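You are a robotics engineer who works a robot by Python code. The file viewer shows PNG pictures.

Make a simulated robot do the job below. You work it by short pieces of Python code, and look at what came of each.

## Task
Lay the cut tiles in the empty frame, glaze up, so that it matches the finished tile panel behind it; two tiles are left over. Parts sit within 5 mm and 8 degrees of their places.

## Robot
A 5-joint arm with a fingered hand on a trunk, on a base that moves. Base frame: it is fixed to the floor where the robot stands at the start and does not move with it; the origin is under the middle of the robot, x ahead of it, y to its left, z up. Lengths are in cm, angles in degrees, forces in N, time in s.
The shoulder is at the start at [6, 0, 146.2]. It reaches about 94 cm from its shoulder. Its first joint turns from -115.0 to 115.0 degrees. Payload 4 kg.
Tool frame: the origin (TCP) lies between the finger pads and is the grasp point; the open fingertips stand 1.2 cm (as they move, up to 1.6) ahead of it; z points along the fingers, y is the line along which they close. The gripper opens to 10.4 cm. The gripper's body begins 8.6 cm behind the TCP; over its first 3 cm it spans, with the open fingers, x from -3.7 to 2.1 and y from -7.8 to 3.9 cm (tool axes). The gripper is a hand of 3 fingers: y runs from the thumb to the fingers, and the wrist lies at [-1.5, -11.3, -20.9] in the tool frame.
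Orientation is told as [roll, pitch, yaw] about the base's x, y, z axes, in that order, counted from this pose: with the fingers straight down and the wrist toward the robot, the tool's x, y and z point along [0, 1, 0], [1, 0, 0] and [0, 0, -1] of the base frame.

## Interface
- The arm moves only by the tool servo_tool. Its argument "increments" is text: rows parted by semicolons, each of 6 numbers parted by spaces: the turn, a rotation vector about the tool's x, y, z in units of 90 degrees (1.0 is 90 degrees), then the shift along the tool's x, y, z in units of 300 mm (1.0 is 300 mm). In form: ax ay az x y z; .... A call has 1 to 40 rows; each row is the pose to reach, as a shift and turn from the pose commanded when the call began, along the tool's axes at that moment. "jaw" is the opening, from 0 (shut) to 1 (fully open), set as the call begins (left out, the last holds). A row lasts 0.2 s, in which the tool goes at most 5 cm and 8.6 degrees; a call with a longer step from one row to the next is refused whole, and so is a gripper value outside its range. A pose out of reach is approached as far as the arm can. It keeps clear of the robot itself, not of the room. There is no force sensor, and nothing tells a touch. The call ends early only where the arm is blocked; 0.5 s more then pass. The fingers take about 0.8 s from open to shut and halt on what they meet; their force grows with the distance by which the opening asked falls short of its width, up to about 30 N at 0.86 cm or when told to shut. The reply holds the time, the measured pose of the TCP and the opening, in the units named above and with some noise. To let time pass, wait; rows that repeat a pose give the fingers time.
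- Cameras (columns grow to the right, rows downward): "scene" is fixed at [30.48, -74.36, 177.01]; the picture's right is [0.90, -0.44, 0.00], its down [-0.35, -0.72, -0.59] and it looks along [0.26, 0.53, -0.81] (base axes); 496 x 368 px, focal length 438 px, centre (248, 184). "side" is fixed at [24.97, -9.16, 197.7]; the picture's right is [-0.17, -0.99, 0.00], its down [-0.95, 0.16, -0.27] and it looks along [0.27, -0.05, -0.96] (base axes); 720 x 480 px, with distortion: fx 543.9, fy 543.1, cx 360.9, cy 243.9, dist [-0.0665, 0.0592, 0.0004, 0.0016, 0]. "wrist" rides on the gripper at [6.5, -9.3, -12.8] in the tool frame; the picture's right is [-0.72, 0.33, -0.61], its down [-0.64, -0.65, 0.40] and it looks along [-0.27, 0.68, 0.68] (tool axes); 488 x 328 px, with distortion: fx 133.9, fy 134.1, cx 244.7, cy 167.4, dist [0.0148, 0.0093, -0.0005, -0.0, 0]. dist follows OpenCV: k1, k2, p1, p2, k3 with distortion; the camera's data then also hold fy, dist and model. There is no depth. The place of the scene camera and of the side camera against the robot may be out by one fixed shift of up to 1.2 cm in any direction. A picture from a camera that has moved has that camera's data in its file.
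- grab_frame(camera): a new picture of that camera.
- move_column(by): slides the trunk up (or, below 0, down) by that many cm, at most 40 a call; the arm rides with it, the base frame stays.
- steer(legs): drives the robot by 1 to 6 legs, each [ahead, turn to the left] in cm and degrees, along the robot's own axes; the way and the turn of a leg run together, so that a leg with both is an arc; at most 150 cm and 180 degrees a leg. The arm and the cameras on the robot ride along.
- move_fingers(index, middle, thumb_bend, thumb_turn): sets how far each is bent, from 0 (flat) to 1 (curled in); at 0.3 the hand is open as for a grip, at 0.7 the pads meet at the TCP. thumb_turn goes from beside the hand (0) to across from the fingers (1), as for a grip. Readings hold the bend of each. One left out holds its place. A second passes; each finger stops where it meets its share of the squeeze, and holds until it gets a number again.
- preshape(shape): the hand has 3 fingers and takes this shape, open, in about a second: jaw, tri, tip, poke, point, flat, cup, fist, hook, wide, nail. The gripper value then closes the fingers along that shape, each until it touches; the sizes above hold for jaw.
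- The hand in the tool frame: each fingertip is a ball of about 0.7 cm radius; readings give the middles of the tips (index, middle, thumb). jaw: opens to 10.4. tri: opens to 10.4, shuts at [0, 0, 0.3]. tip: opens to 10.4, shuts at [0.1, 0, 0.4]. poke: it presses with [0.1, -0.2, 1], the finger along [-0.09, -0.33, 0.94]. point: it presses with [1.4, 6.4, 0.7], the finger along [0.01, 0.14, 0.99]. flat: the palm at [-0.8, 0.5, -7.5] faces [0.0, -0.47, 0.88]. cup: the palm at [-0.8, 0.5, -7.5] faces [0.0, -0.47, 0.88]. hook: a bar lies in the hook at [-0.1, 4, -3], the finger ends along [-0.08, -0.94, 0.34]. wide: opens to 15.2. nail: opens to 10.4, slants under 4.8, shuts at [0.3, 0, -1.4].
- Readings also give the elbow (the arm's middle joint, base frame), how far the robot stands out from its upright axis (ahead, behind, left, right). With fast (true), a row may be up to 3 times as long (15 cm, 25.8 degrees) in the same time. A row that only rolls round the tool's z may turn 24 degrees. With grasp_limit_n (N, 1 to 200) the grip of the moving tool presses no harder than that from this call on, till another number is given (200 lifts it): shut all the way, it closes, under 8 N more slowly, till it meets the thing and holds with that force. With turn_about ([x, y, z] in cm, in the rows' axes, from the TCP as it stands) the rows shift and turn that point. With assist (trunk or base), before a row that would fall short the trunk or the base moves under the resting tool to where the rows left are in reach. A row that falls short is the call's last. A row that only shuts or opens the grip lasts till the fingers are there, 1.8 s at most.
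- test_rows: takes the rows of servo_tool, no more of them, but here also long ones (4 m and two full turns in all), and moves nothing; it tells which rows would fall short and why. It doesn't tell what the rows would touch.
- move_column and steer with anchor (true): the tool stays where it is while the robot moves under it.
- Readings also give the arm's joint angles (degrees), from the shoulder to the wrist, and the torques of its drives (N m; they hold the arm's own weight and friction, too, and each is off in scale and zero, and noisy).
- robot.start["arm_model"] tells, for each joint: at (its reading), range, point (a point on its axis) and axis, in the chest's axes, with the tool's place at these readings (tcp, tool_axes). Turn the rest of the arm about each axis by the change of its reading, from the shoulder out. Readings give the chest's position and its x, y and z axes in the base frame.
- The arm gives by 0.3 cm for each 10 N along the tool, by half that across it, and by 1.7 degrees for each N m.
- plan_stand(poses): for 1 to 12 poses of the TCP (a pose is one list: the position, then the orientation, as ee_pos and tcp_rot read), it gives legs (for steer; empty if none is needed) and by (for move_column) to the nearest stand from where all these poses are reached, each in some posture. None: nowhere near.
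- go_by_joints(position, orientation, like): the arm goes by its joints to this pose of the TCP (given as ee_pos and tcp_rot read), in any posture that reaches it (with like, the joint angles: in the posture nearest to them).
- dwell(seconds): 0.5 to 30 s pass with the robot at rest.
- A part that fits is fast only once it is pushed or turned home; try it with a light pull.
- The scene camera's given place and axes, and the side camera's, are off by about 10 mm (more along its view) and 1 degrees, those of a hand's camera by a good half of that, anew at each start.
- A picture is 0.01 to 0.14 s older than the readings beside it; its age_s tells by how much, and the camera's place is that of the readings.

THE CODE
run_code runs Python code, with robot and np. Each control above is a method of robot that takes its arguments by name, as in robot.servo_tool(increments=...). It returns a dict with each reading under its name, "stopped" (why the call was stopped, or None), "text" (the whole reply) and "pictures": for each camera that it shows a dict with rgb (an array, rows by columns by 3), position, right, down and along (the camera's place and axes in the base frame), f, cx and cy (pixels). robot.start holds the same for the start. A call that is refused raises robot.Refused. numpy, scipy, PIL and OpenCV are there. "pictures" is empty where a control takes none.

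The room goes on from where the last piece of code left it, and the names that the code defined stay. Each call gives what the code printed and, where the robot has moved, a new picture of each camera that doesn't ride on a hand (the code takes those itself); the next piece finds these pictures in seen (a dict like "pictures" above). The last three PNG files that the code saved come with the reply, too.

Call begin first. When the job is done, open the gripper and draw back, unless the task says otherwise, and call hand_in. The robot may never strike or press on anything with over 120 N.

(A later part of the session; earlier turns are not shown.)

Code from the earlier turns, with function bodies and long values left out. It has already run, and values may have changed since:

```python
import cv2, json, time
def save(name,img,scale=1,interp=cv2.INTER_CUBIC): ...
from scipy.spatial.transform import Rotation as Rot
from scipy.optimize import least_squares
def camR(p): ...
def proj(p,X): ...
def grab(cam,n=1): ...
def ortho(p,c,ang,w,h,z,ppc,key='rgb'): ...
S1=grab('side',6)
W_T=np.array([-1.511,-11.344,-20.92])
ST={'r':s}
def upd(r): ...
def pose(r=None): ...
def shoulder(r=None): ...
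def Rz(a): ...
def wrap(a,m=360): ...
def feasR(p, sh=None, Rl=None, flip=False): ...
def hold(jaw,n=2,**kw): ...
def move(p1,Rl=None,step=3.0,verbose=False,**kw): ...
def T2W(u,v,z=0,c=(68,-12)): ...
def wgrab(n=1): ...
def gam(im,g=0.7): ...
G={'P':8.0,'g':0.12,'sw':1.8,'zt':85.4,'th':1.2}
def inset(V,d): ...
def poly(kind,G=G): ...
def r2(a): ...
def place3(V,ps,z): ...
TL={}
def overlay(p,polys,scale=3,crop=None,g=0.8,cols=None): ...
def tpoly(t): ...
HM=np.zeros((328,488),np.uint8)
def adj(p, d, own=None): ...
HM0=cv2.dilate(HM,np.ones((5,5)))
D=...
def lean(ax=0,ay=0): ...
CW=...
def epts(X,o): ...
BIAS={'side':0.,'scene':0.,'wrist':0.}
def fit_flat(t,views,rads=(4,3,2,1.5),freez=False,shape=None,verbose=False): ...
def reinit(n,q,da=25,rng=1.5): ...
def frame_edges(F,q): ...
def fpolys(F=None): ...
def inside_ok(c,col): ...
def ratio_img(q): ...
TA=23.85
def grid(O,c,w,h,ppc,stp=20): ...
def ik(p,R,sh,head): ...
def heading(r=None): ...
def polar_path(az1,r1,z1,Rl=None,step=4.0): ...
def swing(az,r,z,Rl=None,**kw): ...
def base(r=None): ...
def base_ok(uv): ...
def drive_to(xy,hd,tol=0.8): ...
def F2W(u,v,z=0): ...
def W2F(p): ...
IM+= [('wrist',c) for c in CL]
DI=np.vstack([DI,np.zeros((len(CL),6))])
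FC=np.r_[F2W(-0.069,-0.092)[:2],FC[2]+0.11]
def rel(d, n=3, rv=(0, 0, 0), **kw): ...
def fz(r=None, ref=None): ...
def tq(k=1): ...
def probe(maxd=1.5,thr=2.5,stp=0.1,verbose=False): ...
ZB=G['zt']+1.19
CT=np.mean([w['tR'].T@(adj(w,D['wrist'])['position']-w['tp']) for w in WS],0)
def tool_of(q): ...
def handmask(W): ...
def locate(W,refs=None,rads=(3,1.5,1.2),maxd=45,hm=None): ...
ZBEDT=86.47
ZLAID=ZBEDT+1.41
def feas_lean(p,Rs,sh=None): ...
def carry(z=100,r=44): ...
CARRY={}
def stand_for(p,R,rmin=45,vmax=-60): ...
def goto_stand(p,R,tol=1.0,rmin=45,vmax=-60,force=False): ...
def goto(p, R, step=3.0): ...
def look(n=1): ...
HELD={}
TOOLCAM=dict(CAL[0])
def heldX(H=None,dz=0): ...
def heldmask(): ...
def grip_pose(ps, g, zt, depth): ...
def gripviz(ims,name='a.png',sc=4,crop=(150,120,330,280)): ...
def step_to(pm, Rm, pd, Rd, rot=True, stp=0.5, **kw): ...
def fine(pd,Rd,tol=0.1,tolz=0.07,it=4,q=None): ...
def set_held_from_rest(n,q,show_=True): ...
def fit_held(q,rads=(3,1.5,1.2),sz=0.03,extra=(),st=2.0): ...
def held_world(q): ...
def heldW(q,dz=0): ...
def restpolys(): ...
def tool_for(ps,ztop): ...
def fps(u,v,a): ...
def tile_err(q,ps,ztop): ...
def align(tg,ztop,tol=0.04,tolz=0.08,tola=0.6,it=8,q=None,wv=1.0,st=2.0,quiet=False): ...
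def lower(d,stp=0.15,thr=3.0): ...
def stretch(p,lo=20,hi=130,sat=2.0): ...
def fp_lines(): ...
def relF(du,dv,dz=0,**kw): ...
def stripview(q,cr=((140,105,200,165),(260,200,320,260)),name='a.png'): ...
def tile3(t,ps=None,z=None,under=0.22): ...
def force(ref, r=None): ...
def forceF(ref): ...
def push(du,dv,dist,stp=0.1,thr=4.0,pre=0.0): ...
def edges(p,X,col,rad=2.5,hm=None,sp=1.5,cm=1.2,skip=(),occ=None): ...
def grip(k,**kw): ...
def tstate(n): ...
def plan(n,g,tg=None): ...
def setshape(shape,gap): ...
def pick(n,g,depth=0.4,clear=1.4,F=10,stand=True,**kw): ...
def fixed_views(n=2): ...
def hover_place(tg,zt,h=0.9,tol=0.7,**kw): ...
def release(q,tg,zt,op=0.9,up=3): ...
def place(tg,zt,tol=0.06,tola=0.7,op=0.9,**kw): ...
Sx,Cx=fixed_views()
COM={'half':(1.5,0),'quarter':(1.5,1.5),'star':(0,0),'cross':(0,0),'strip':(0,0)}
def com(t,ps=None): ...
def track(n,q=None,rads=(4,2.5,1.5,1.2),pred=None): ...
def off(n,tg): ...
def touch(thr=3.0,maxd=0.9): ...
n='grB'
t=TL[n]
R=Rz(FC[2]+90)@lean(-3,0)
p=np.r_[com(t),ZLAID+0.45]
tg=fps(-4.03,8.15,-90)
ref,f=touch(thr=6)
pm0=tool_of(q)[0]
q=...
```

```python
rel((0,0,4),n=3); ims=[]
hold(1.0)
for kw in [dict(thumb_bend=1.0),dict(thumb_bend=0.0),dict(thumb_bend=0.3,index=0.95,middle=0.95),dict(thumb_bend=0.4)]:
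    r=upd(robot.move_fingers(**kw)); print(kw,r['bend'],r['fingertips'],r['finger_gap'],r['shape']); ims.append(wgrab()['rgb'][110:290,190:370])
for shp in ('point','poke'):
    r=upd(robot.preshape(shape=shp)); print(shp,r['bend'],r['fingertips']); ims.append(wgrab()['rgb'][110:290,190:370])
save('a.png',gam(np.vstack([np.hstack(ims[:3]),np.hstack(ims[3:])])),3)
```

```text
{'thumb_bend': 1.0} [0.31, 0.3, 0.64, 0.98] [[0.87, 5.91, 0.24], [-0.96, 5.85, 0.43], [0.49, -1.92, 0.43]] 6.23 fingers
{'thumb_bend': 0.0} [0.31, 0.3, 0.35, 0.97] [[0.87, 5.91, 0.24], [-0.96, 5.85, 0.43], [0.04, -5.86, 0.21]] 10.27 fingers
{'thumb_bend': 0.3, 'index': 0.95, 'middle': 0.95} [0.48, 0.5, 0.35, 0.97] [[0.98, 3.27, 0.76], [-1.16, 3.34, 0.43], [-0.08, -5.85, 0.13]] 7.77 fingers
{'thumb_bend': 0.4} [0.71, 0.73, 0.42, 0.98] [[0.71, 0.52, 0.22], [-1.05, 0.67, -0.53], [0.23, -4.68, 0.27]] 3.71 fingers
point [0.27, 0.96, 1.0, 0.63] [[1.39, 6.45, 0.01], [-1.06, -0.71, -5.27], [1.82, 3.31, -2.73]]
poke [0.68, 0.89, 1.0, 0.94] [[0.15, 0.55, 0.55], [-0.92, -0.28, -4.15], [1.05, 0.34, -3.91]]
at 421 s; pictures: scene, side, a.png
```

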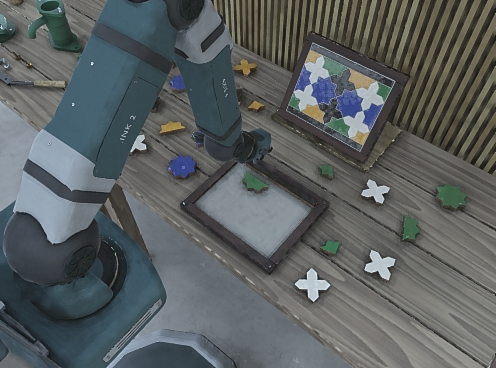

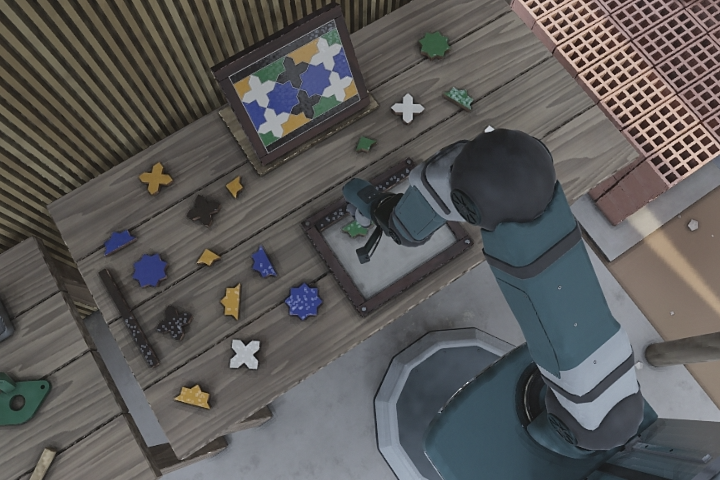

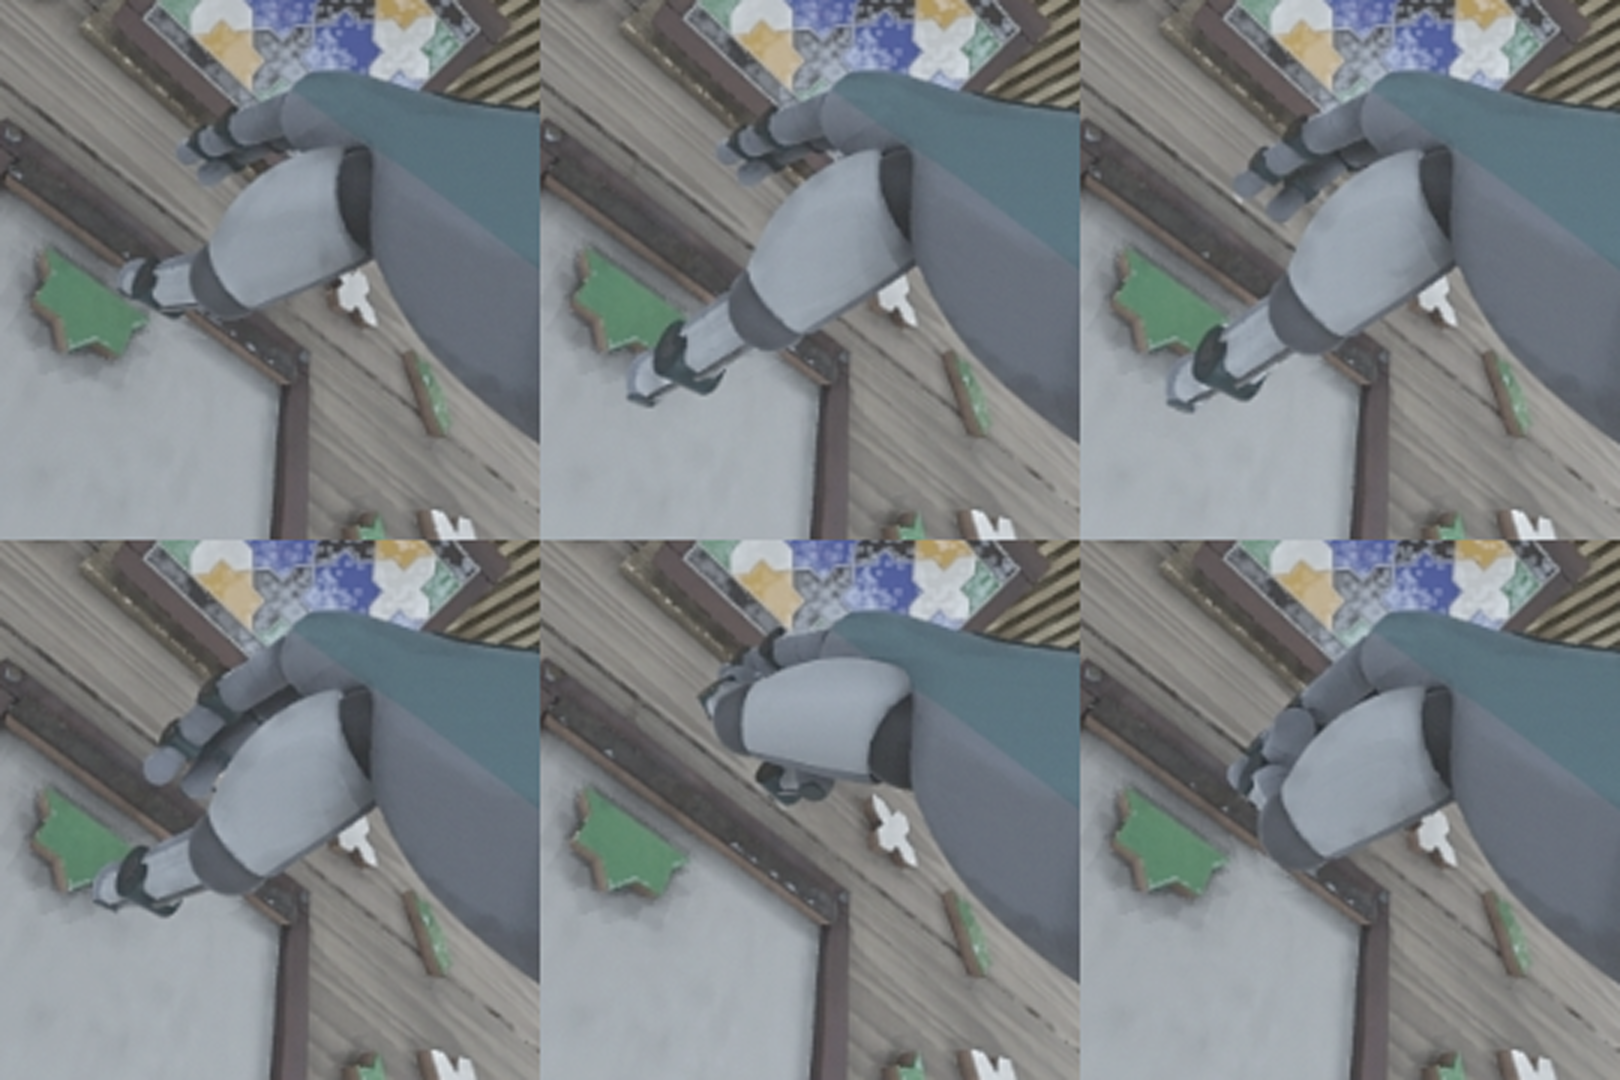

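```python
PUSH={'thumb':('tip',np.array([0,-5.9,0.22]),-10),'index':('tip',np.array([0.05,5.78,0.27]),9),'two':('tri',np.array([-0.03,5.89,0.35]),9)}
ZBALL=ZBEDT-1.1+0.7
def pusher_pose(mode,xy,z,yaw=None):
    shp,pt,ax=PUSH[mode]; P_=np.r_[xy[0],xy[1],z]; Rl=lean(ax,0)
    if yaw is None:
        R=feasR(P_,Rl=Rl)
        for _ in range(4): R=feasR(P_-R@pt,Rl=Rl)
    else:
        R=Rz(yaw)@Rl
        for _ in range(3): Rf,ph=feas_lean(P_-R@pt,R)
        R=Rf
    return P_-R@pt,R
def pusher_at(q,mode): pm,Rm=tool_of(q); return pm+Rm@PUSH[mode][1]
def pusher_step(q,mode,xy,z,yaw=None,stp=0.4):
    pm,Rm=tool_of(q); pd,Rd=pusher_pose(mode,xy,z,yaw)
    rv=Rot.from_matrix(Rd@Rm.T).as_rotvec(degrees=True)
    if np.linalg.norm(rv)<1.0:
        d=np.r_[xy[0],xy[1],z]-pusher_at(q,mode); a=(pusher_at(q,mode)-shoulder())[:2]; w=np.degrees((a[0]*d[1]-a[1]*d[0])/(a@a)); rv=np.array([0,0,w]); Rd=Rz(w)@Rm; pd=np.r_[xy[0],xy[1],z]-Rd@PUSH[mode][1]
    d=pd-pm; return rel(d,n=int(max(np.ceil(np.linalg.norm(d)/stp),np.ceil(np.linalg.norm(rv)/3),1))+1,rv=rv)
def pusher_down(mode,xy,h=0.3,yaw=None,zb=None):
    zb=ZBALL if zb is None else zb
    shp=PUSH[mode][0]; p,R=pose()
    if p[2]<91: rel((0,0,91.3-p[2]),n=4)
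    if ST['r']['shape']!=shp or ST['r']['finger_gap']<8.8: upd(robot.preshape(shape=shp)); hold(1.0,n=5)
    p,R=pusher_pose(mode,xy,zb+h,yaw); move(p+[0,0,4.0],Rl=R); q=look()
    pusher_step(q,mode,xy,zb+1.9,yaw,stp=1); q=look(); ref=tq(1)
    pusher_step(q,mode,xy,zb+h+0.5,yaw); f=fz(ref=ref); q=look()
    if f>4: print('blocked on the way down',f); return q,False
    pusher_step(q,mode,xy,zb+h,yaw); q=look(); e=pusher_at(q,mode)-np.r_[xy[0],xy[1],zb+h]; print('  pusher err',e.round(2),round(fz(ref=ref),1))
    return q,True
n='grB'; tg=fps(-4.03,8.15,-90); yaw=FC[2]+90
q,ok=pusher_down('two',F2W(-4.03,5.9-4-0.9),yaw=yaw); ref=tq(1)
for v in (1.6,2.2,2.8,3.4):
    pusher_step(q,'two',F2W(-4.03,v),ZBALL+0.3,yaw); q=look(); o0=off(n,tg); exp=max(0,(v+4.0-8.15)-o0[1]); track(n,q,pred=r2(FC[2])@[0,exp]); print(v,W2F(pusher_at(q,'two')).round(2),off(n,tg).round(2),TL[n]['fit'],forceF(ref).round(1))
gripviz([(q,[tpoly(TL[n])])],crop=(170,100,330,240),sc=6)
```

```text
pusher err [ 0.04 -0.02  0.06] 0.2
1.6 [-4.06  1.47] [-0.03 -2.19  1.15] (22, np.float64(0.07)) [-1.5  0.8 -1.3]
2.2 [-3.95  2.24] [-0.17 -1.66  2.94] (23, np.float64(0.07)) [-0.4  0.2 -1. ]
2.8 [-3.98  2.82] [-0.23 -1.22  1.87] (25, np.float64(0.1)) [ 0.   1.6 -4.4]
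3.4 [-4.11  3.37] [-0.35 -0.67  1.92] (24, np.float64(0.07)) [-0.4 -0.6  0.2]
at 431 s; pictures: scene, side, a.png
```

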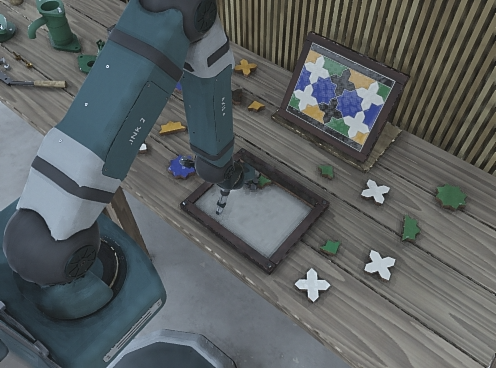

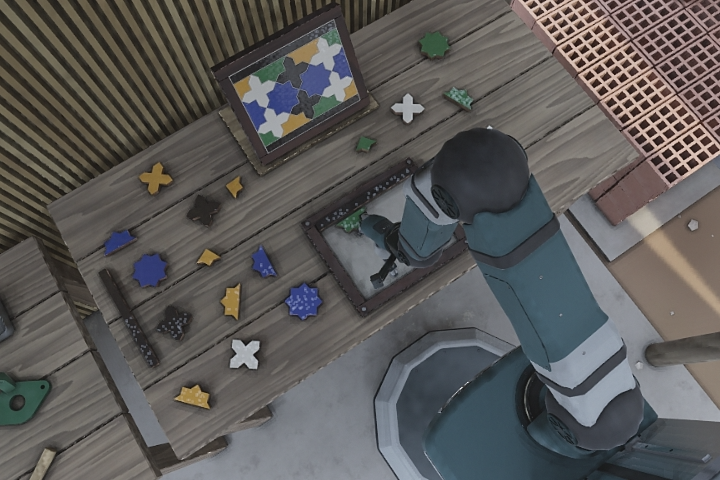

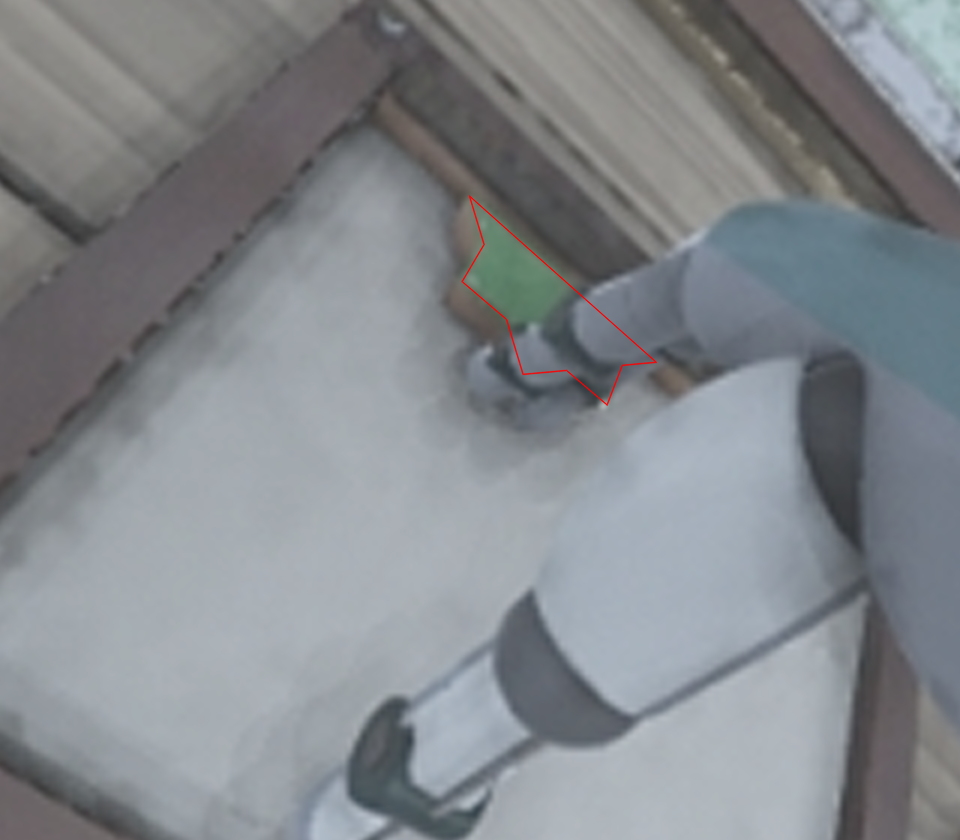

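```python
for u,v in ((-3.85,3.7),(-3.8,3.95),(-3.8,4.1),(-3.8,4.2)):
    pusher_step(q,'two',F2W(u,v),ZBALL+0.3,yaw); q=look(); o0=off(n,tg); exp=max(0,(v+4.1-8.15)-o0[1]); track(n,q,pred=r2(FC[2])@[0,exp]); f=forceF(ref); print(v,W2F(pusher_at(q,'two')).round(2),off(n,tg).round(2),TL[n]['fit'],f.round(1))
    if f[1]<-3.5: break
relF(0,-0.5); rel((0,0,3),n=4)
def survey(names=None,poses=((-3,4),(8,6)),z=92,fixed=True,show_=True,name='a.png'):
    # look at the laid tiles from some hover poses and refit them
    names=names or [n for n,t in TL.items() if t['z'] and t['kind']!='strip' and t.get('state','rest')=='rest']
    V=[]
    for uv in poses:
        move(F2W(uv[0],uv[1],z)); V.append(look())
    views=[(q,q['hm']) for q in V]
    if fixed:
        Sx,Cx=fixed_views(); views+=[(Sx,armmask(Sx)),(Cx,armmask(Cx))]
    for n in names:
        o=fit_flat(TL[n],views,rads=(3,2,1.5,1.2))
        if o:
            d=o[0][:3]-TL[n]['ps']; TL[n]['ps']=o[0][:3]; print(n,W2F(o[0][:2]).round(2),round(wrap(o[0][2]-FC[2]),1),'changed',d.round(2),o[1],round(o[2],2))
    if show_: save(name,np.hstack([topview(v) for v in (V[-1],views[-2][0] if fixed else V[0])]))
    return views
def topview(p,ppc=26,lines=True):
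    O=gam(ortho(p,FC[:2],FC[2]+90,30,26,ZB,ppc),0.7)
    if lines:
        for n,t in TL.items():
            if t['z'] and t.get('state','rest')=='rest':
                U=W2F(tpoly(t)); cv2.polylines(O,[np.round(np.c_[(U[:,0]+15)*ppc-.5,(13-U[:,1])*ppc-.5]*16).astype(np.int32)],True,(255,0,0),1,cv2.LINE_AA,4)
    return O
def armmask(p):
    m=np.zeros(p['rgb'].shape[:2],np.uint8); r=ST['r']; pt,R=pose(); w=pt+R@W_T; el=np.array(r['elbow']); sh=shoulder(); ft=np.array(r['fingertips'])@R.T+pt
    segs=[(sh,el,8.5),(el,w,7),(w,pt+R@[-1,-3,-10],5.2),(pt+R@[-1,-7,-15],pt+R@CT,2.6),(pt+R@[0,3,-8],pt+R@[-1,-3,-10],3.2)]+[(ft[k],pt+R@[0,4.5 if k<2 else -4.5,-7],1.2) for k in range(3)]
    for a,b,rad in segs:
        for f in np.linspace(0,1,25):
            c=a+(b-a)*f; Y=camR(p)@(c-p['position'])
            if Y[2]<5 or np.hypot(*Y[:2])>1.6*Y[2]: continue
            uv=proj(p,c); cv2.circle(m,(int(uv[0]),int(uv[1])),int(rad/Y[2]*p['f']*1.08)+1,1,-1)
    return m
vs=survey(poses=((2,9),(6,14)))
```

```text
3.7 [-3.9  3.8] [-0.18 -0.27  5.58] (26, np.float64(0.12)) [ 0.9  1.3 -4.6]
3.95 [-3.83  3.9 ] [-0.15 -0.13  7.02] (26, np.float64(0.12)) [ 0.1  0.1 -1.8]
4.1 [-3.79  4.08] [0.19 0.28 2.71] (22, np.float64(0.06)) [ 0.6 -0.5 -1. ]
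4.2 [-3.79  4.18] [0.2  0.31 2.92] (22, np.float64(0.05)) [-0.5 -1.4 -0.5]
move err [0.57 0.11 0.06] [-0.09 -0.04  0.03]
grB [-3.85  8.34] -89.9 changed [-0.08 -0.1  -2.86] 316 0.14
at 439 s; pictures: scene, side, a.png
```

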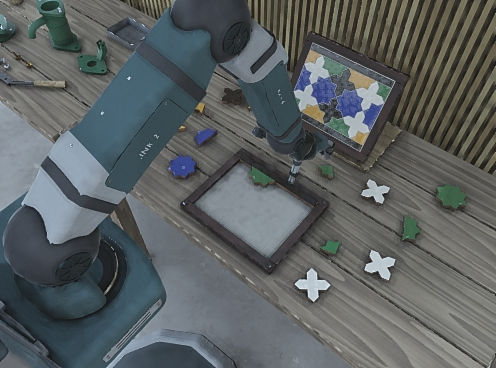

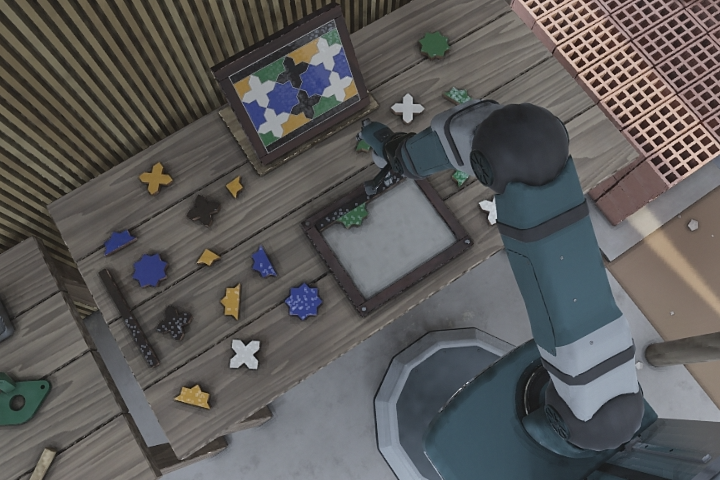

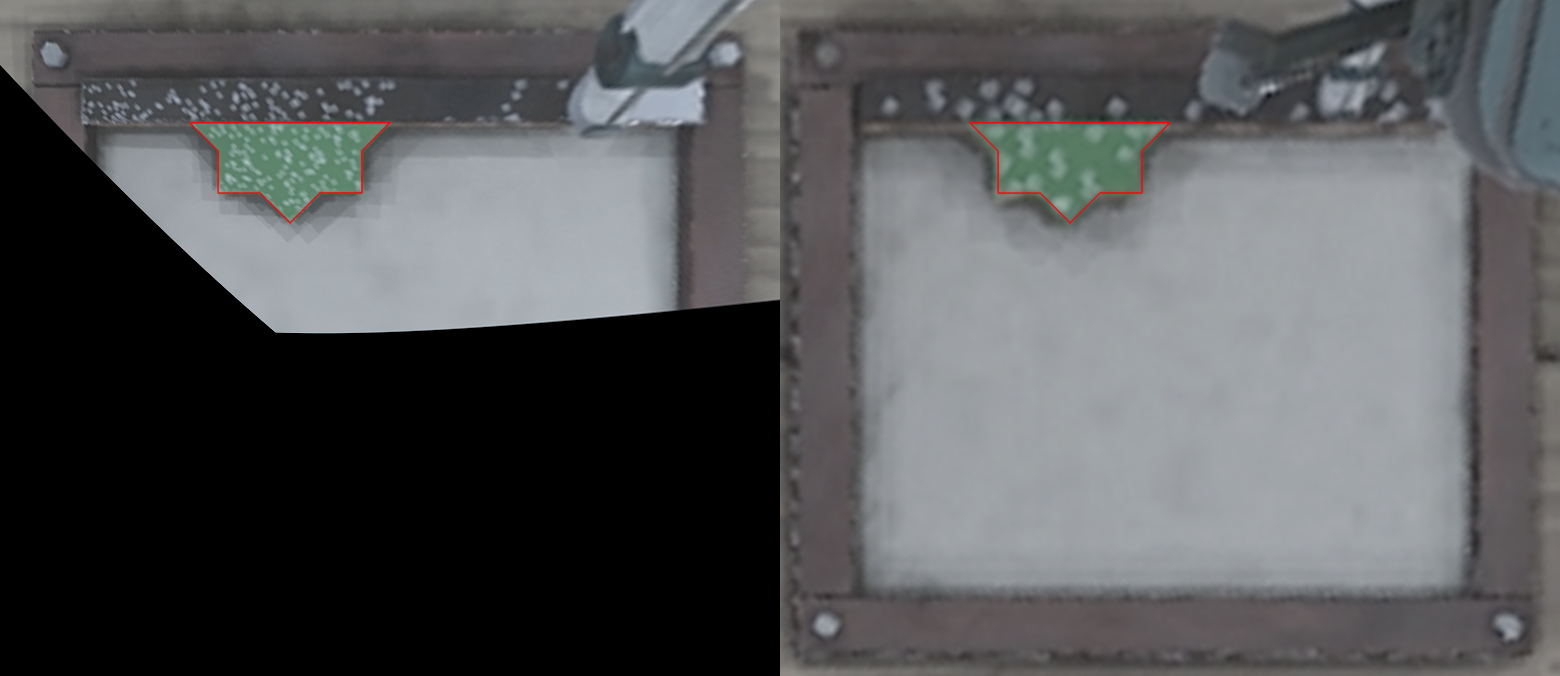

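```python
TL['s1']['ps']=fps(0,9.1,0)
def sdist(V,pt):
    return -cv2.pointPolygonTest(np.asarray(V,np.float32).reshape(-1,1,2),(float(pt[0]),float(pt[1])),True)
def nudge(n,tg,dirF,cpt,mode='thumb',tol=0.04,r=0.6,gap=0.45,maxit=14,h=0.3,fmax=4.5,lift=True,zb=None):
    # push tile n along dirF (frame axes); the line of the push runs through cpt (tile axes)
    t=TL[n]; d=np.array(dirF,float); d/=np.linalg.norm(d); dw=r2(FC[2])@d; zb=ZBALL if zb is None else zb
    c=t['ps'][:2]+r2(t['ps'][2])@np.array(cpt,float); V=tpoly(t)[:,:2]; s_=0
    while sdist(V,c-dw*s_)<r: s_+=0.02
    c0=c-dw*s_; st=c0-dw*gap
    q,ok=pusher_down(mode,st,h,zb=zb); ref=tq(1)
    if ok:
        track(n,q); x=-gap; last=off(n,tg)[:2]@d; moving=False
        for i in range(maxit):
            rem=-(off(n,tg)[:2]@d)
            if rem<tol: break
            x=(pusher_at(q,mode)[:2]-c0)@dw
            stp=min(0.5,max(0.05,rem*0.75)) if moving else max(0.09,min(0.5,-x-0.15+max(0,rem-0.15)))
            pusher_step(q,mode,c0+dw*(x+stp),zb+h); q=look(); track(n,q,pred=dw*stp*(0.7 if moving else 0.2)); f=forceF(ref); o=off(n,tg)
            moving=moving or (o[:2]@d-last>0.05)
            print('  nudge',round(x+stp,2),o.round(2),t['fit'],f.round(1))
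            if -f[:2]@d>fmax: break
        relF(*(-d*0.35))
    if lift:
        rel((0,0,3),n=4); q=track(n); print(n,'now off',off(n,tg).round(2),t['fit'])
    return q
tg=fps(-4.02,8.1,-90)
q=nudge('grB',tg,(-1,0),(1.8,0))
gripviz([(q,[tpoly(TL['grB'])])],crop=(130,130,330,300),sc=5)
```

```text
pusher err [-0.02 -0.01  0.1 ] 0.2
  nudge -0.13 [0.16 0.24 0.1 ] (108, np.float64(0.1)) [-0.1 -0.6  0.7]
  nudge -0.09 [ 0.15  0.23 -0.04] (107, np.float64(0.15)) [ 0.9  0.1 -0.4]
  nudge -0.02 [0.13 0.23 0.01] (111, np.float64(0.12)) [ 1.2 -1.1  1.7]
  nudge 0.01 [-0.2   0.22 -0.27] (109, np.float64(0.1)) [ 1.4 -0.2  0.4]
grB now off [-0.11  0.19 -0.23] (115, np.float64(0.1))
at 449 s; pictures: scene, side, a.png
```

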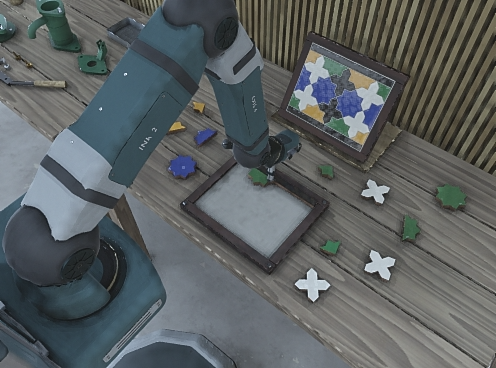

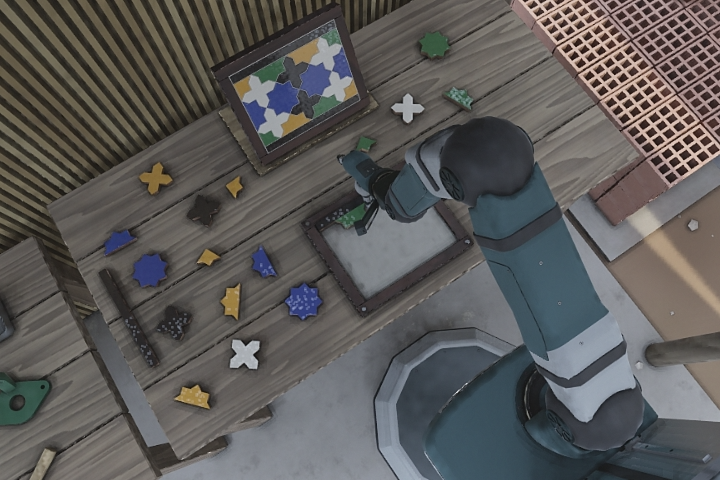

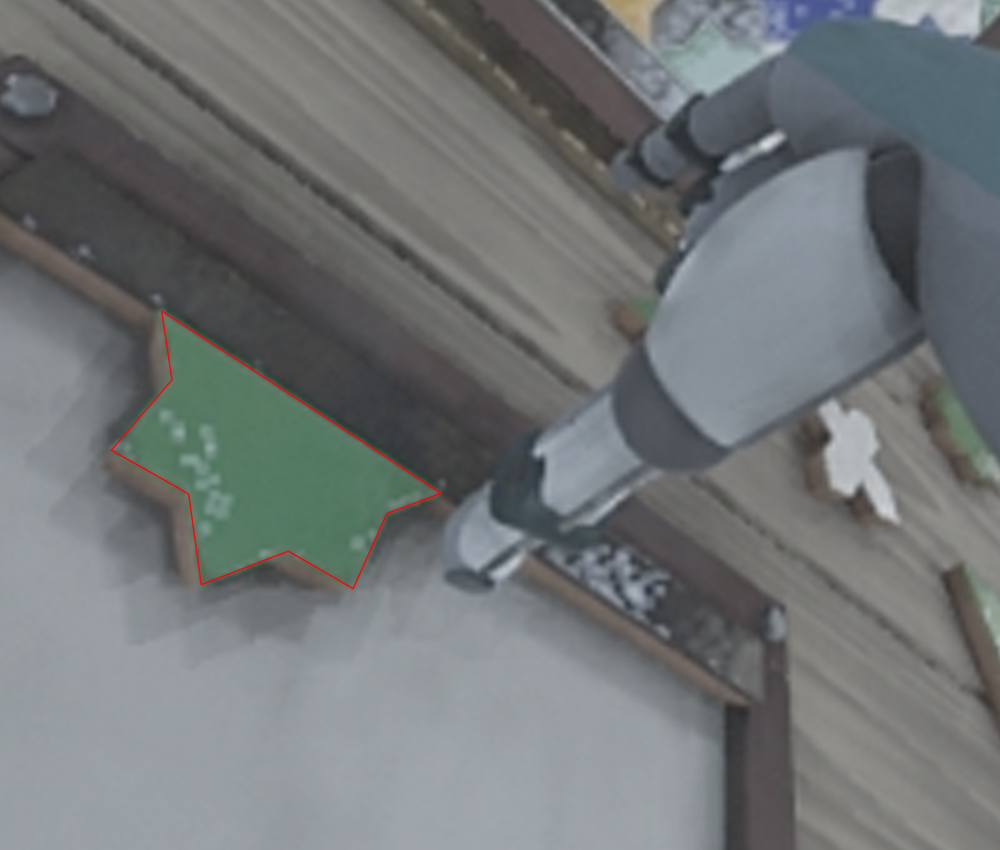

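```python
LAY=[('quarter','orange',-12,8,-90),('half','green',-4,8,-90),('half','orange',4,8,-90),('quarter','green',12,8,180),
('half','blue',-12,0,0),('star','blue',-4,0,0),('star','blue',4,0,0),('half','blue',12,0,180),
('quarter','green',-12,-8,0),('half','orange',-4,-8,90),('half','green',4,-8,90),('quarter','orange',12,-8,90),
('cross','white',-8,4,0),('cross','black',0,4,0),('cross','white',8,4,0),('cross','white',-8,-4,0),('cross','black',0,-4,0),('cross','white',8,-4,0),
('strip','black',0,8.9,0),('strip','black',0,-8.9,0)]
cor=(np.array([(172,459),(803,115),(960,602),(411,919)])+.5)/6-.5+[200,0]
obj=np.array([(-12.03,9.83,0),(12.03,9.83,0),(12.03,-9.83,0),(-12.03,-9.83,0)])
Sq=adj(S1,D['side'])
def pX(x,V): return V@Rot.from_rotvec(x[3:6]).as_matrix().T+x[:3]
x0=np.r_[T2W(3,24,96),Rot.from_matrix(Rz(TA-90)@Rot.from_euler('x',55,degrees=True).as_matrix()).as_rotvec()]
PX=least_squares(lambda x:(proj(Sq,pX(x,obj))-cor).ravel(),x0).x
PT=[(col,place3(poly(k),(u,v,a),0)) for k,col,u,v,a in LAY if col in('blue','green','orange')]
QI=[adj(p,D[c]+DI[i]) for i,(c,p) in enumerate(IM)]; VW=[(q,HM0 if c=='wrist' else None) for q,(c,p) in zip(QI,IM)]
x=np.r_[PX,1.0]
for rad in (4,3,2,1.5):
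    ob=[(q,V,edges(q,pX(x,V*x[6]),col,rad,hm,sp=2)) for q,hm in VW for col,V in PT]; ob=[o for o in ob if o[2] and len(o[2]['E'])>5]
    def f(y): return np.concatenate([((proj(q,epts(pX(y,V*y[6]),o))-o['uv'])*o['N']).sum(1)+.1 for q,V,o in ob])
    sol=least_squares(f,x,loss='cauchy',f_scale=.2*rad,max_nfev=8); x=sol.x; print(x.round(3),len(sol.fun),np.median(abs(sol.fun)))
PANEL=[(col,pX(x,V*x[6])) for col,V in PT]; PX=x
u,v=np.meshgrid((np.arange(780)-389.5)/26,-(np.arange(676)-337.5)/26); X=pX(x,np.stack([u,v,0*u],-1).reshape(-1,3)).reshape(676,780,3)
save('a.png',np.hstack([gam(cv2.remap(q['rgb'],*[proj(q,X)[...,k].astype(np.float32) for k in (0,1)],cv2.INTER_CUBIC)) for q in QI[:2]]))
def locate(W,refs=None,rads=(3,1.5,1.2),maxd=45,hm=None):
    q0=adj(W,D['wrist']); hm=handmask(W) if hm is None else hm; x=np.zeros(6)
    L=[(TL[n]['col'],tpoly(TL[n]),1.0 if TL[n]['col']!='black' else 0.4) for n in (refs or TL) if TL[n].get('state','rest')=='rest' and np.linalg.norm(TL[n]['ps'][:2]-q0['position'][:2])<maxd and not(TL[n]['z'] and TL[n]['col']=='black' and TL[n]['z']>G['zt']+.5)]
    L+=[(c,X,0.4) for c,X in PANEL]
    for rad in rads:
        q=adj(q0,x); Pt=[];UV=[];NN=[];WW=[]
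        for col,X,wt in L:
            o=edges(q,X,col,rad,hm,sp=2)
            if o and len(o['E'])>4: Pt.append(epts(X,o));UV.append(o['uv']);NN.append(o['N']);WW.append(np.full(len(o['E']),wt))
        if not Pt: return q0,0,9
        Pt,UV,NN,WW=map(np.concatenate,(Pt,UV,NN,WW))
        def f(y): return ((proj(adj(q0,y),Pt)-UV)*NN).sum(1)+BIAS['wrist']*0.8
        for it in range(3):
            r=f(x); J=np.stack([(f(x+1e-4*np.eye(6)[k])-r)/1e-4 for k in range(6)],1); w=WW/(1+(r/(0.2*rad))**2)/0.5**2; pr=1/np.array([.08]*3+[.07]*3)**2
            x=x-np.linalg.solve(J.T@(J*w[:,None])+np.diag(pr),J.T@(w*r)+pr*x)
    q=adj(q0,x); q['dx']=x; return q,len(r),np.median(abs(r))
q=track('grB'); print(q['nfit'],q['dx'].round(2),off('grB',tg))
```

```text
[89.079 -6.441 97.033  0.927 -0.604 -1.043  1.   ] 3347 0.1958582310926051
[89.077 -6.441 97.033  0.927 -0.604 -1.043  1.   ] 3360 0.19635698711325011
[89.076 -6.441 97.033  0.927 -0.604 -1.043  1.   ] 3381 0.19704723378033462
[89.076 -6.44  97.034  0.927 -0.604 -1.043  1.   ] 3392 0.19633501859697738
(369, 0.15) [-0.12  0.06 -0.01 -0.06 -0.08 -0.02] [-0.10526679  0.19147775 -0.17936735]
at 449 s; pictures: a.png
```

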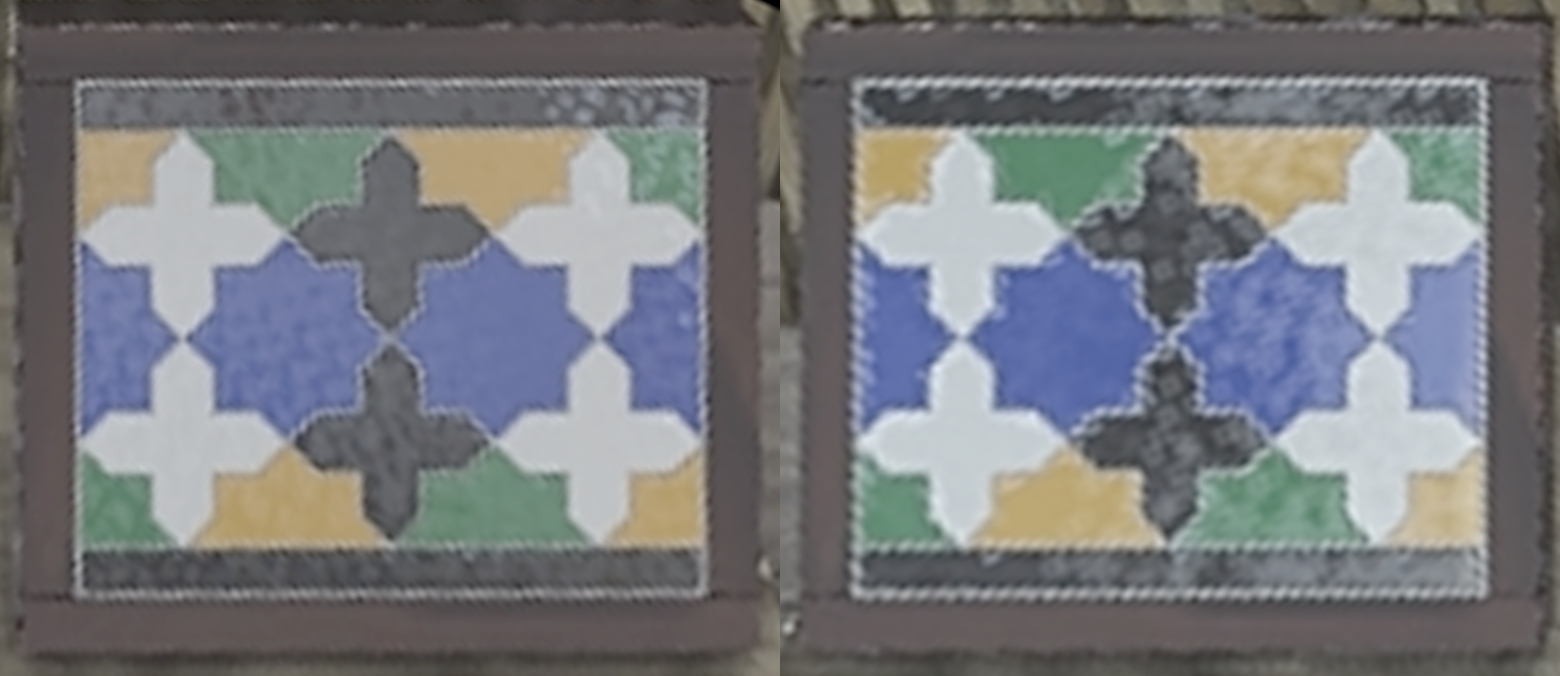

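```python
g=grip('qx',a=180); tg=fps(-12.03,8.1,-90); plan('qoA',g,tg)
q=pick('qoA',g,depth=0.35)
```

```text
qoA pick: az 5 base [-10. -60.] reach 70 | place: az 0 base [ -5. -60.] reach 48
stand [ -9.5 -60.3] head 7.3 lean -0.04 reach 70.2
seen at [-0.03 -0.02 -0.09] 38 0.09
fine 1 [ 0.02  0.13 -0.08] (252, 0.12)
fine 2 [0.04 0.02 0.06] (232, 0.13)
moved by [-0.16 -0.11 -0.54] 11 0.01
gap 2.17 2.17 [[0.09, 1.7, 0.37], [-0.9, -0.17, -5.87], [0.02, -1.98, 0.32]] in hand [ 0.01 -0.    0.    0.03  0.   -0.58] (16, 40, 0.07)
Traceback (most recent call last):
  File "code45", line 3, in <module>
    q=pick('qoA',g,depth=0.35)
  File "code36", line 17, in pick
    assert abs(x[2])<0.25 and HELD['fit'][0]>20
           ^^^^^^^^^^^^^^^^^^^^^^^^^^^^^^^^^^^^
AssertionError
at 474 s; pictures: scene, side, pick.png
```

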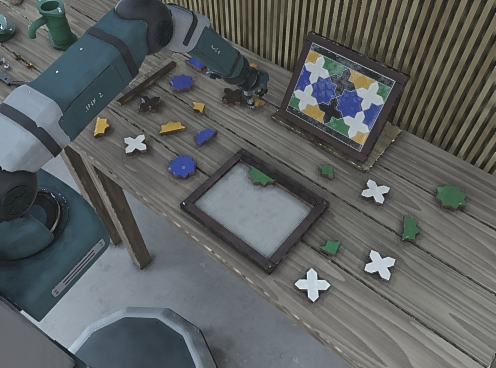

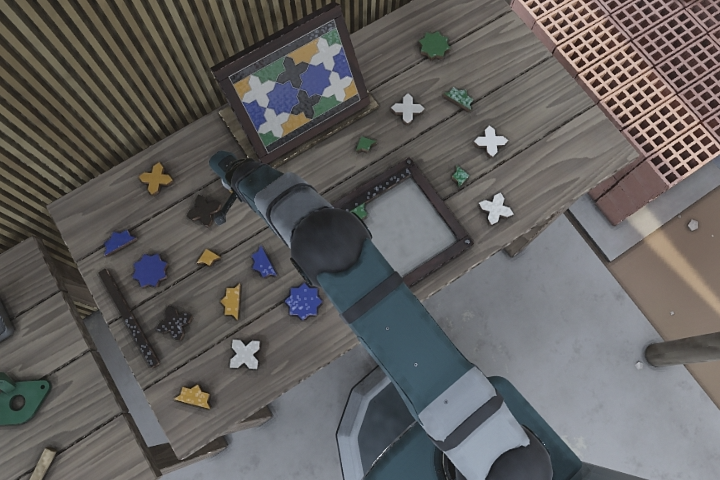

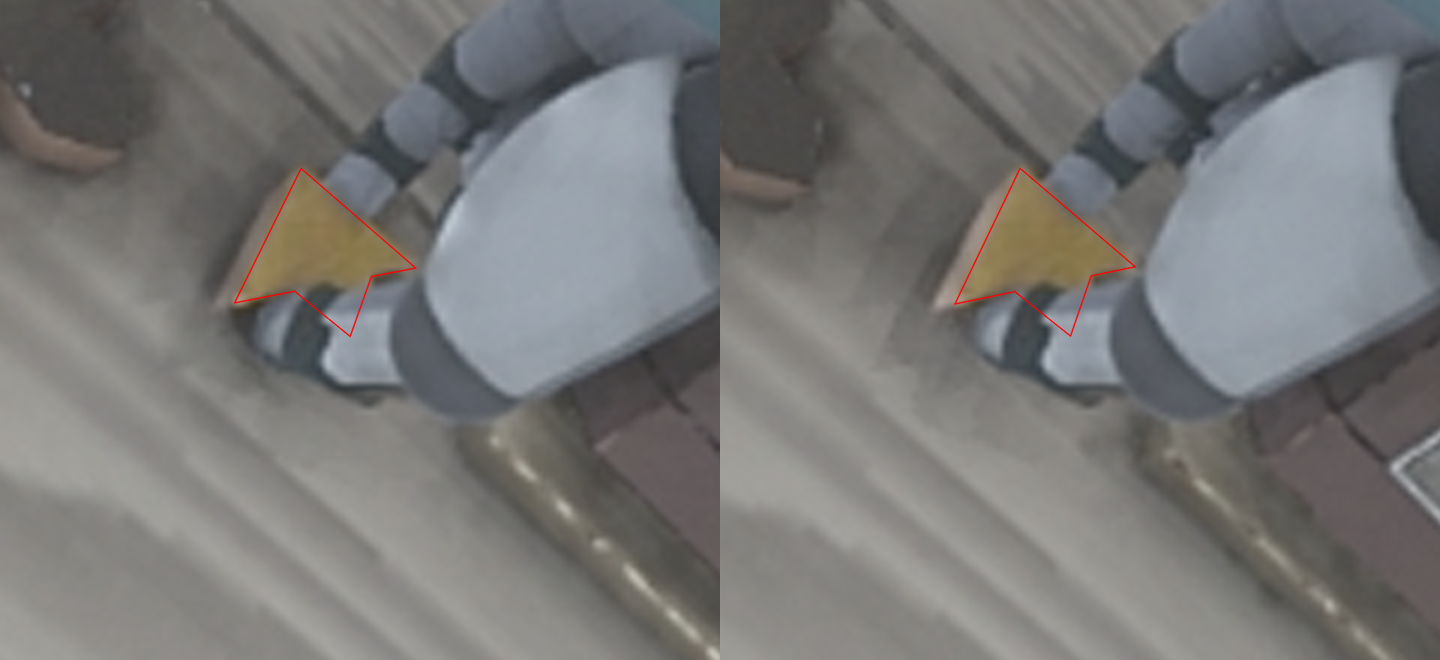

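```python
CW['orange']=(np.array([0,1,-1.]),16); CW['blue']=(np.array([-1,0,1.]),18); CW['green']=(np.array([-1,1,0.]),11); CW['white']=(np.array([0,0,1.]),28)
_io3=inside_ok
def inside_ok(c,col):
    R,Gc,B=c[...,0],c[...,1],c[...,2]
    if col=='orange': return (Gc-B>24)&(R>Gc+8)
    if col=='white': return (B>120)&(abs(R-B)<25)
    if col=='blue': return (B-R>26)&(B-Gc>20)
    return _io3(c,col)
def handmask(W,fingers=True):
    m=cv2.dilate(HM,np.ones((2,2))); ft=np.array(W['rd']['fingertips']); q=TOOLCAM
    def ball(c,r):
        uv=proj(q,c); d=np.linalg.norm(c-CT); cv2.circle(m,(int(round(uv[0]*4)),int(round(uv[1]*4))),int((r/d*140+.5)*4),1,-1,8,2)
    for k,root in ((0,np.array([0.9,4.2,-7.5])),(1,np.array([-1.0,4.2,-7.5])),(2,np.array([0.3,-4.2,-6.0]))):
        if k==1 and ft[1][2]<-3: ball(ft[1],1.0); continue
        a=ft[k]; mid=a+np.array([0,(0.9 if k<2 else -0.9),-2.6])
        if k==2 or fingers:
            for f in np.linspace(0,1,6): ball(a+(mid-a)*f,0.70+0.22*f)
        for f in np.linspace(0,1,8): ball(mid+(root-mid)*f,0.92+0.3*f)
    return m
def look(n=1):
    W=wgrab(n); hm=handmask(W)
    if HELD.get('name'): hm=hm|heldmask()
    q,m,e=locate(W,hm=hm); q['hm']=handmask(W); q['hmh']=handmask(W,False); q['nfit']=(m,round(float(e),2)); return q
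def set_held_from_rest(n,q):
    t=TL[n]; x,m,e=fit_flat(t,[(q,q['hmh'])],rads=(4,2.5,1.5,1.2)); pm,Rm=tool_of(q)
    print('moved by',(x[:3]-t['ps']).round(2),m,round(e,2)); t['ps']=x[:3]
    HELD.update(name=n,R=Rm.T@Rz(x[2]),t=Rm.T@(np.r_[x[:2],x[3]]-pm)); HELD['t0']=HELD['t'].copy(); HELD['R0']=HELD['R'].copy()
_fh=fit_held
def fit_held(q,**kw):
    q=dict(q); q['hm']=q['hmh']; return _fh(q,**kw)
CARRY['Rl']=pose()[1]
q=look(); print(q['rgb'][190,243],fit_held(q).round(2),HELD['fit'],q['nfit'])
im=overlay(q,[heldW(q)],8,(200,160,290,240)); o=edges(q,heldW(q),'orange',1.5,q['hmh'],sp=1)
for uv in o['uv']: cv2.circle(im,tuple(np.round((uv+.5-[200,160])*8).astype(int)),2,(0,255,0),-1)
save('a.png',im)
```

```text
[113  91  51] [-0.02  0.05 -0.   -0.07 -1.42 -0.42] (54, 56, 0.11) (289, 0.17)
at 474 s; pictures: a.png
```

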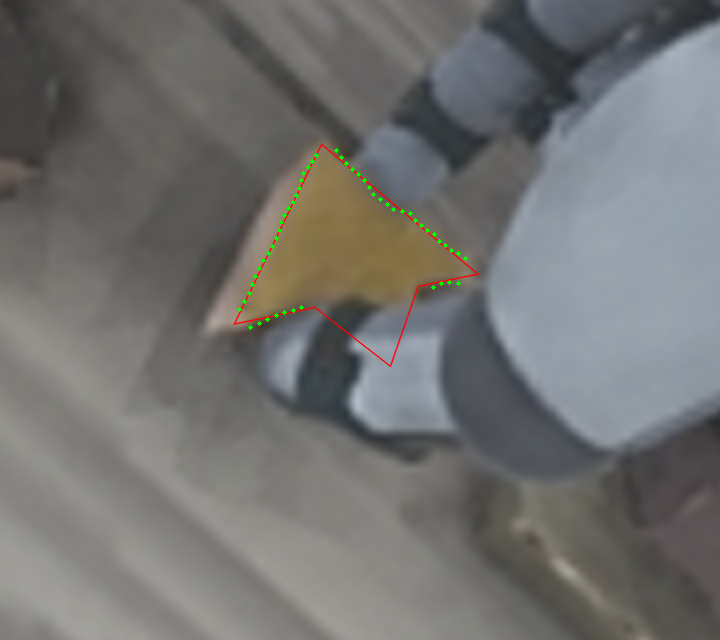

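```python
def drop_h(over=ZLAID):
    # height of the tile above its seat when the tips stand 0.1 above 'over'
    return over+0.10-(85.95-HELD['depth']+1.19)
def drop_prep(tg,over=ZLAID,tol=0.05,tola=0.8,**kw):
    h=drop_h(over); q=hover_place(tg,ZB,h=h+0.5,**kw)
    q=align(tg,ZB+h+0.4,tol=0.1,tolz=0.12,tola=tola,it=4,q=q); ref=tq(1)
    q=align(tg,ZB+h,tol=tol,tolz=0.07,tola=tola,it=8,q=q); print('force',forceF(ref).round(1))
    return q
def drop_go(q,tg,op=0.9):
    n=HELD['name']; X=heldW(q); q2=release(q,tg,ZB,op)
    gripviz([(q,[X]),(q2,[tpoly(TL[n])])],name='place.png',crop=(180,150,300,270),sc=6); return q2
q=drop_prep(tg)
gripviz([(q,[heldW(q)])],crop=(180,150,300,270),sc=7)
```

```text
stand [ -3.4 -59.9] head -0.3 lean 0.2 reach 48.6
in hand [-0.01  0.15  0.    0.13 -1.75  0.01] (54, 56, 0.15)
  al 0 [0.27 0.12 1.18] -0.37 [-0.3  0.2] (556, 0.12) (54, 56, 0.17)
  al 1 [-0.03  0.   -0.08] -0.13 [-0.1 -0.2] (598, 0.12) (53, 56, 0.15)
  al 0 [-0.03 -0.    0.32] -0.09 [-0.1 -0.2] (598, 0.12) (54, 56, 0.13)
  al 1 [ 0.04 -0.09 -0.02] -0.16 [ 0. -0.] (585, 0.13) (53, 55, 0.15)
  al 2 [-0.03  0.01  0.07] -0.32 [-0.4  0.1] (589, 0.12) (51, 55, 0.09)
  al 3 [ 0.02  0.08 -0.07] -0.19 [ 0.  -0.2] (578, 0.13) (52, 54, 0.17)
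  al 4 [ 0.01 -0.08  0.04] -0.13 [ 0.1 -0.2] (582, 0.13) (52, 54, 0.11)
  al 5 [-0.01 -0.06  0.03] -0.0 [0.1 0. ] (583, 0.13) (53, 55, 0.11)
  al 6 [0.06 0.03 0.  ] -0.33 [-0.3  0.1] (576, 0.12) (53, 56, 0.15)
  al 7 [0.07 0.02 0.  ] -0.28 [0.4 0.2] (569, 0.13) (53, 55, 0.13)
  al 8 [-0.03 -0.05  0.1 ] 0.03 [0.4 0. ] (578, 0.13) (52, 55, 0.13)
force [ 0.7 -0.5  1.1]
at 495 s; pictures: scene, side, a.png
```

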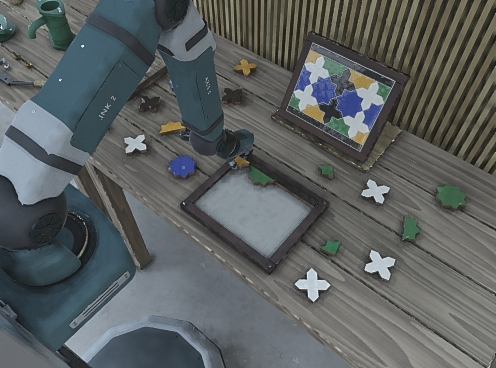

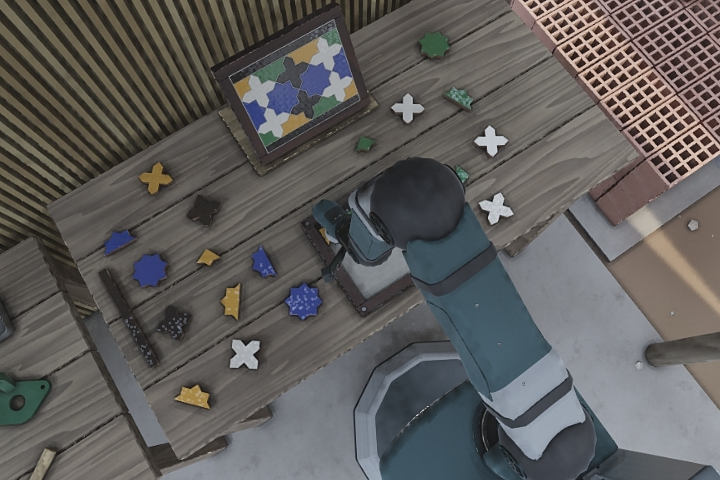

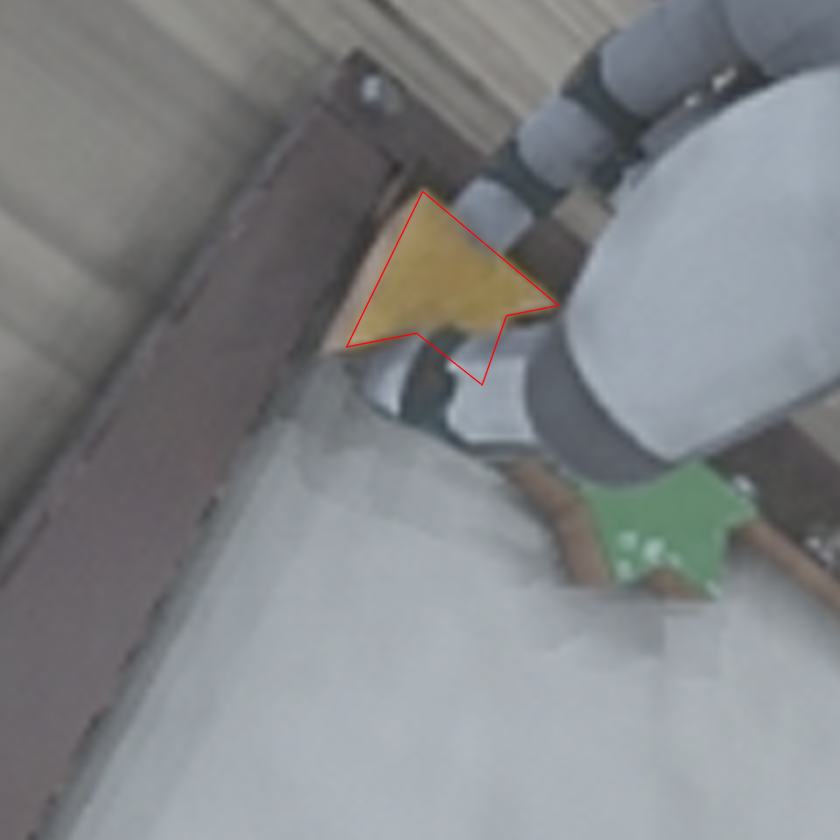

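```python
q=drop_go(q,tg)
```

```text
after release moved [-0.27 -0.46] -0.35 off target [-0.3  -0.52] -0.32 19 0.08
at 497 s; pictures: scene, side, place.png
```

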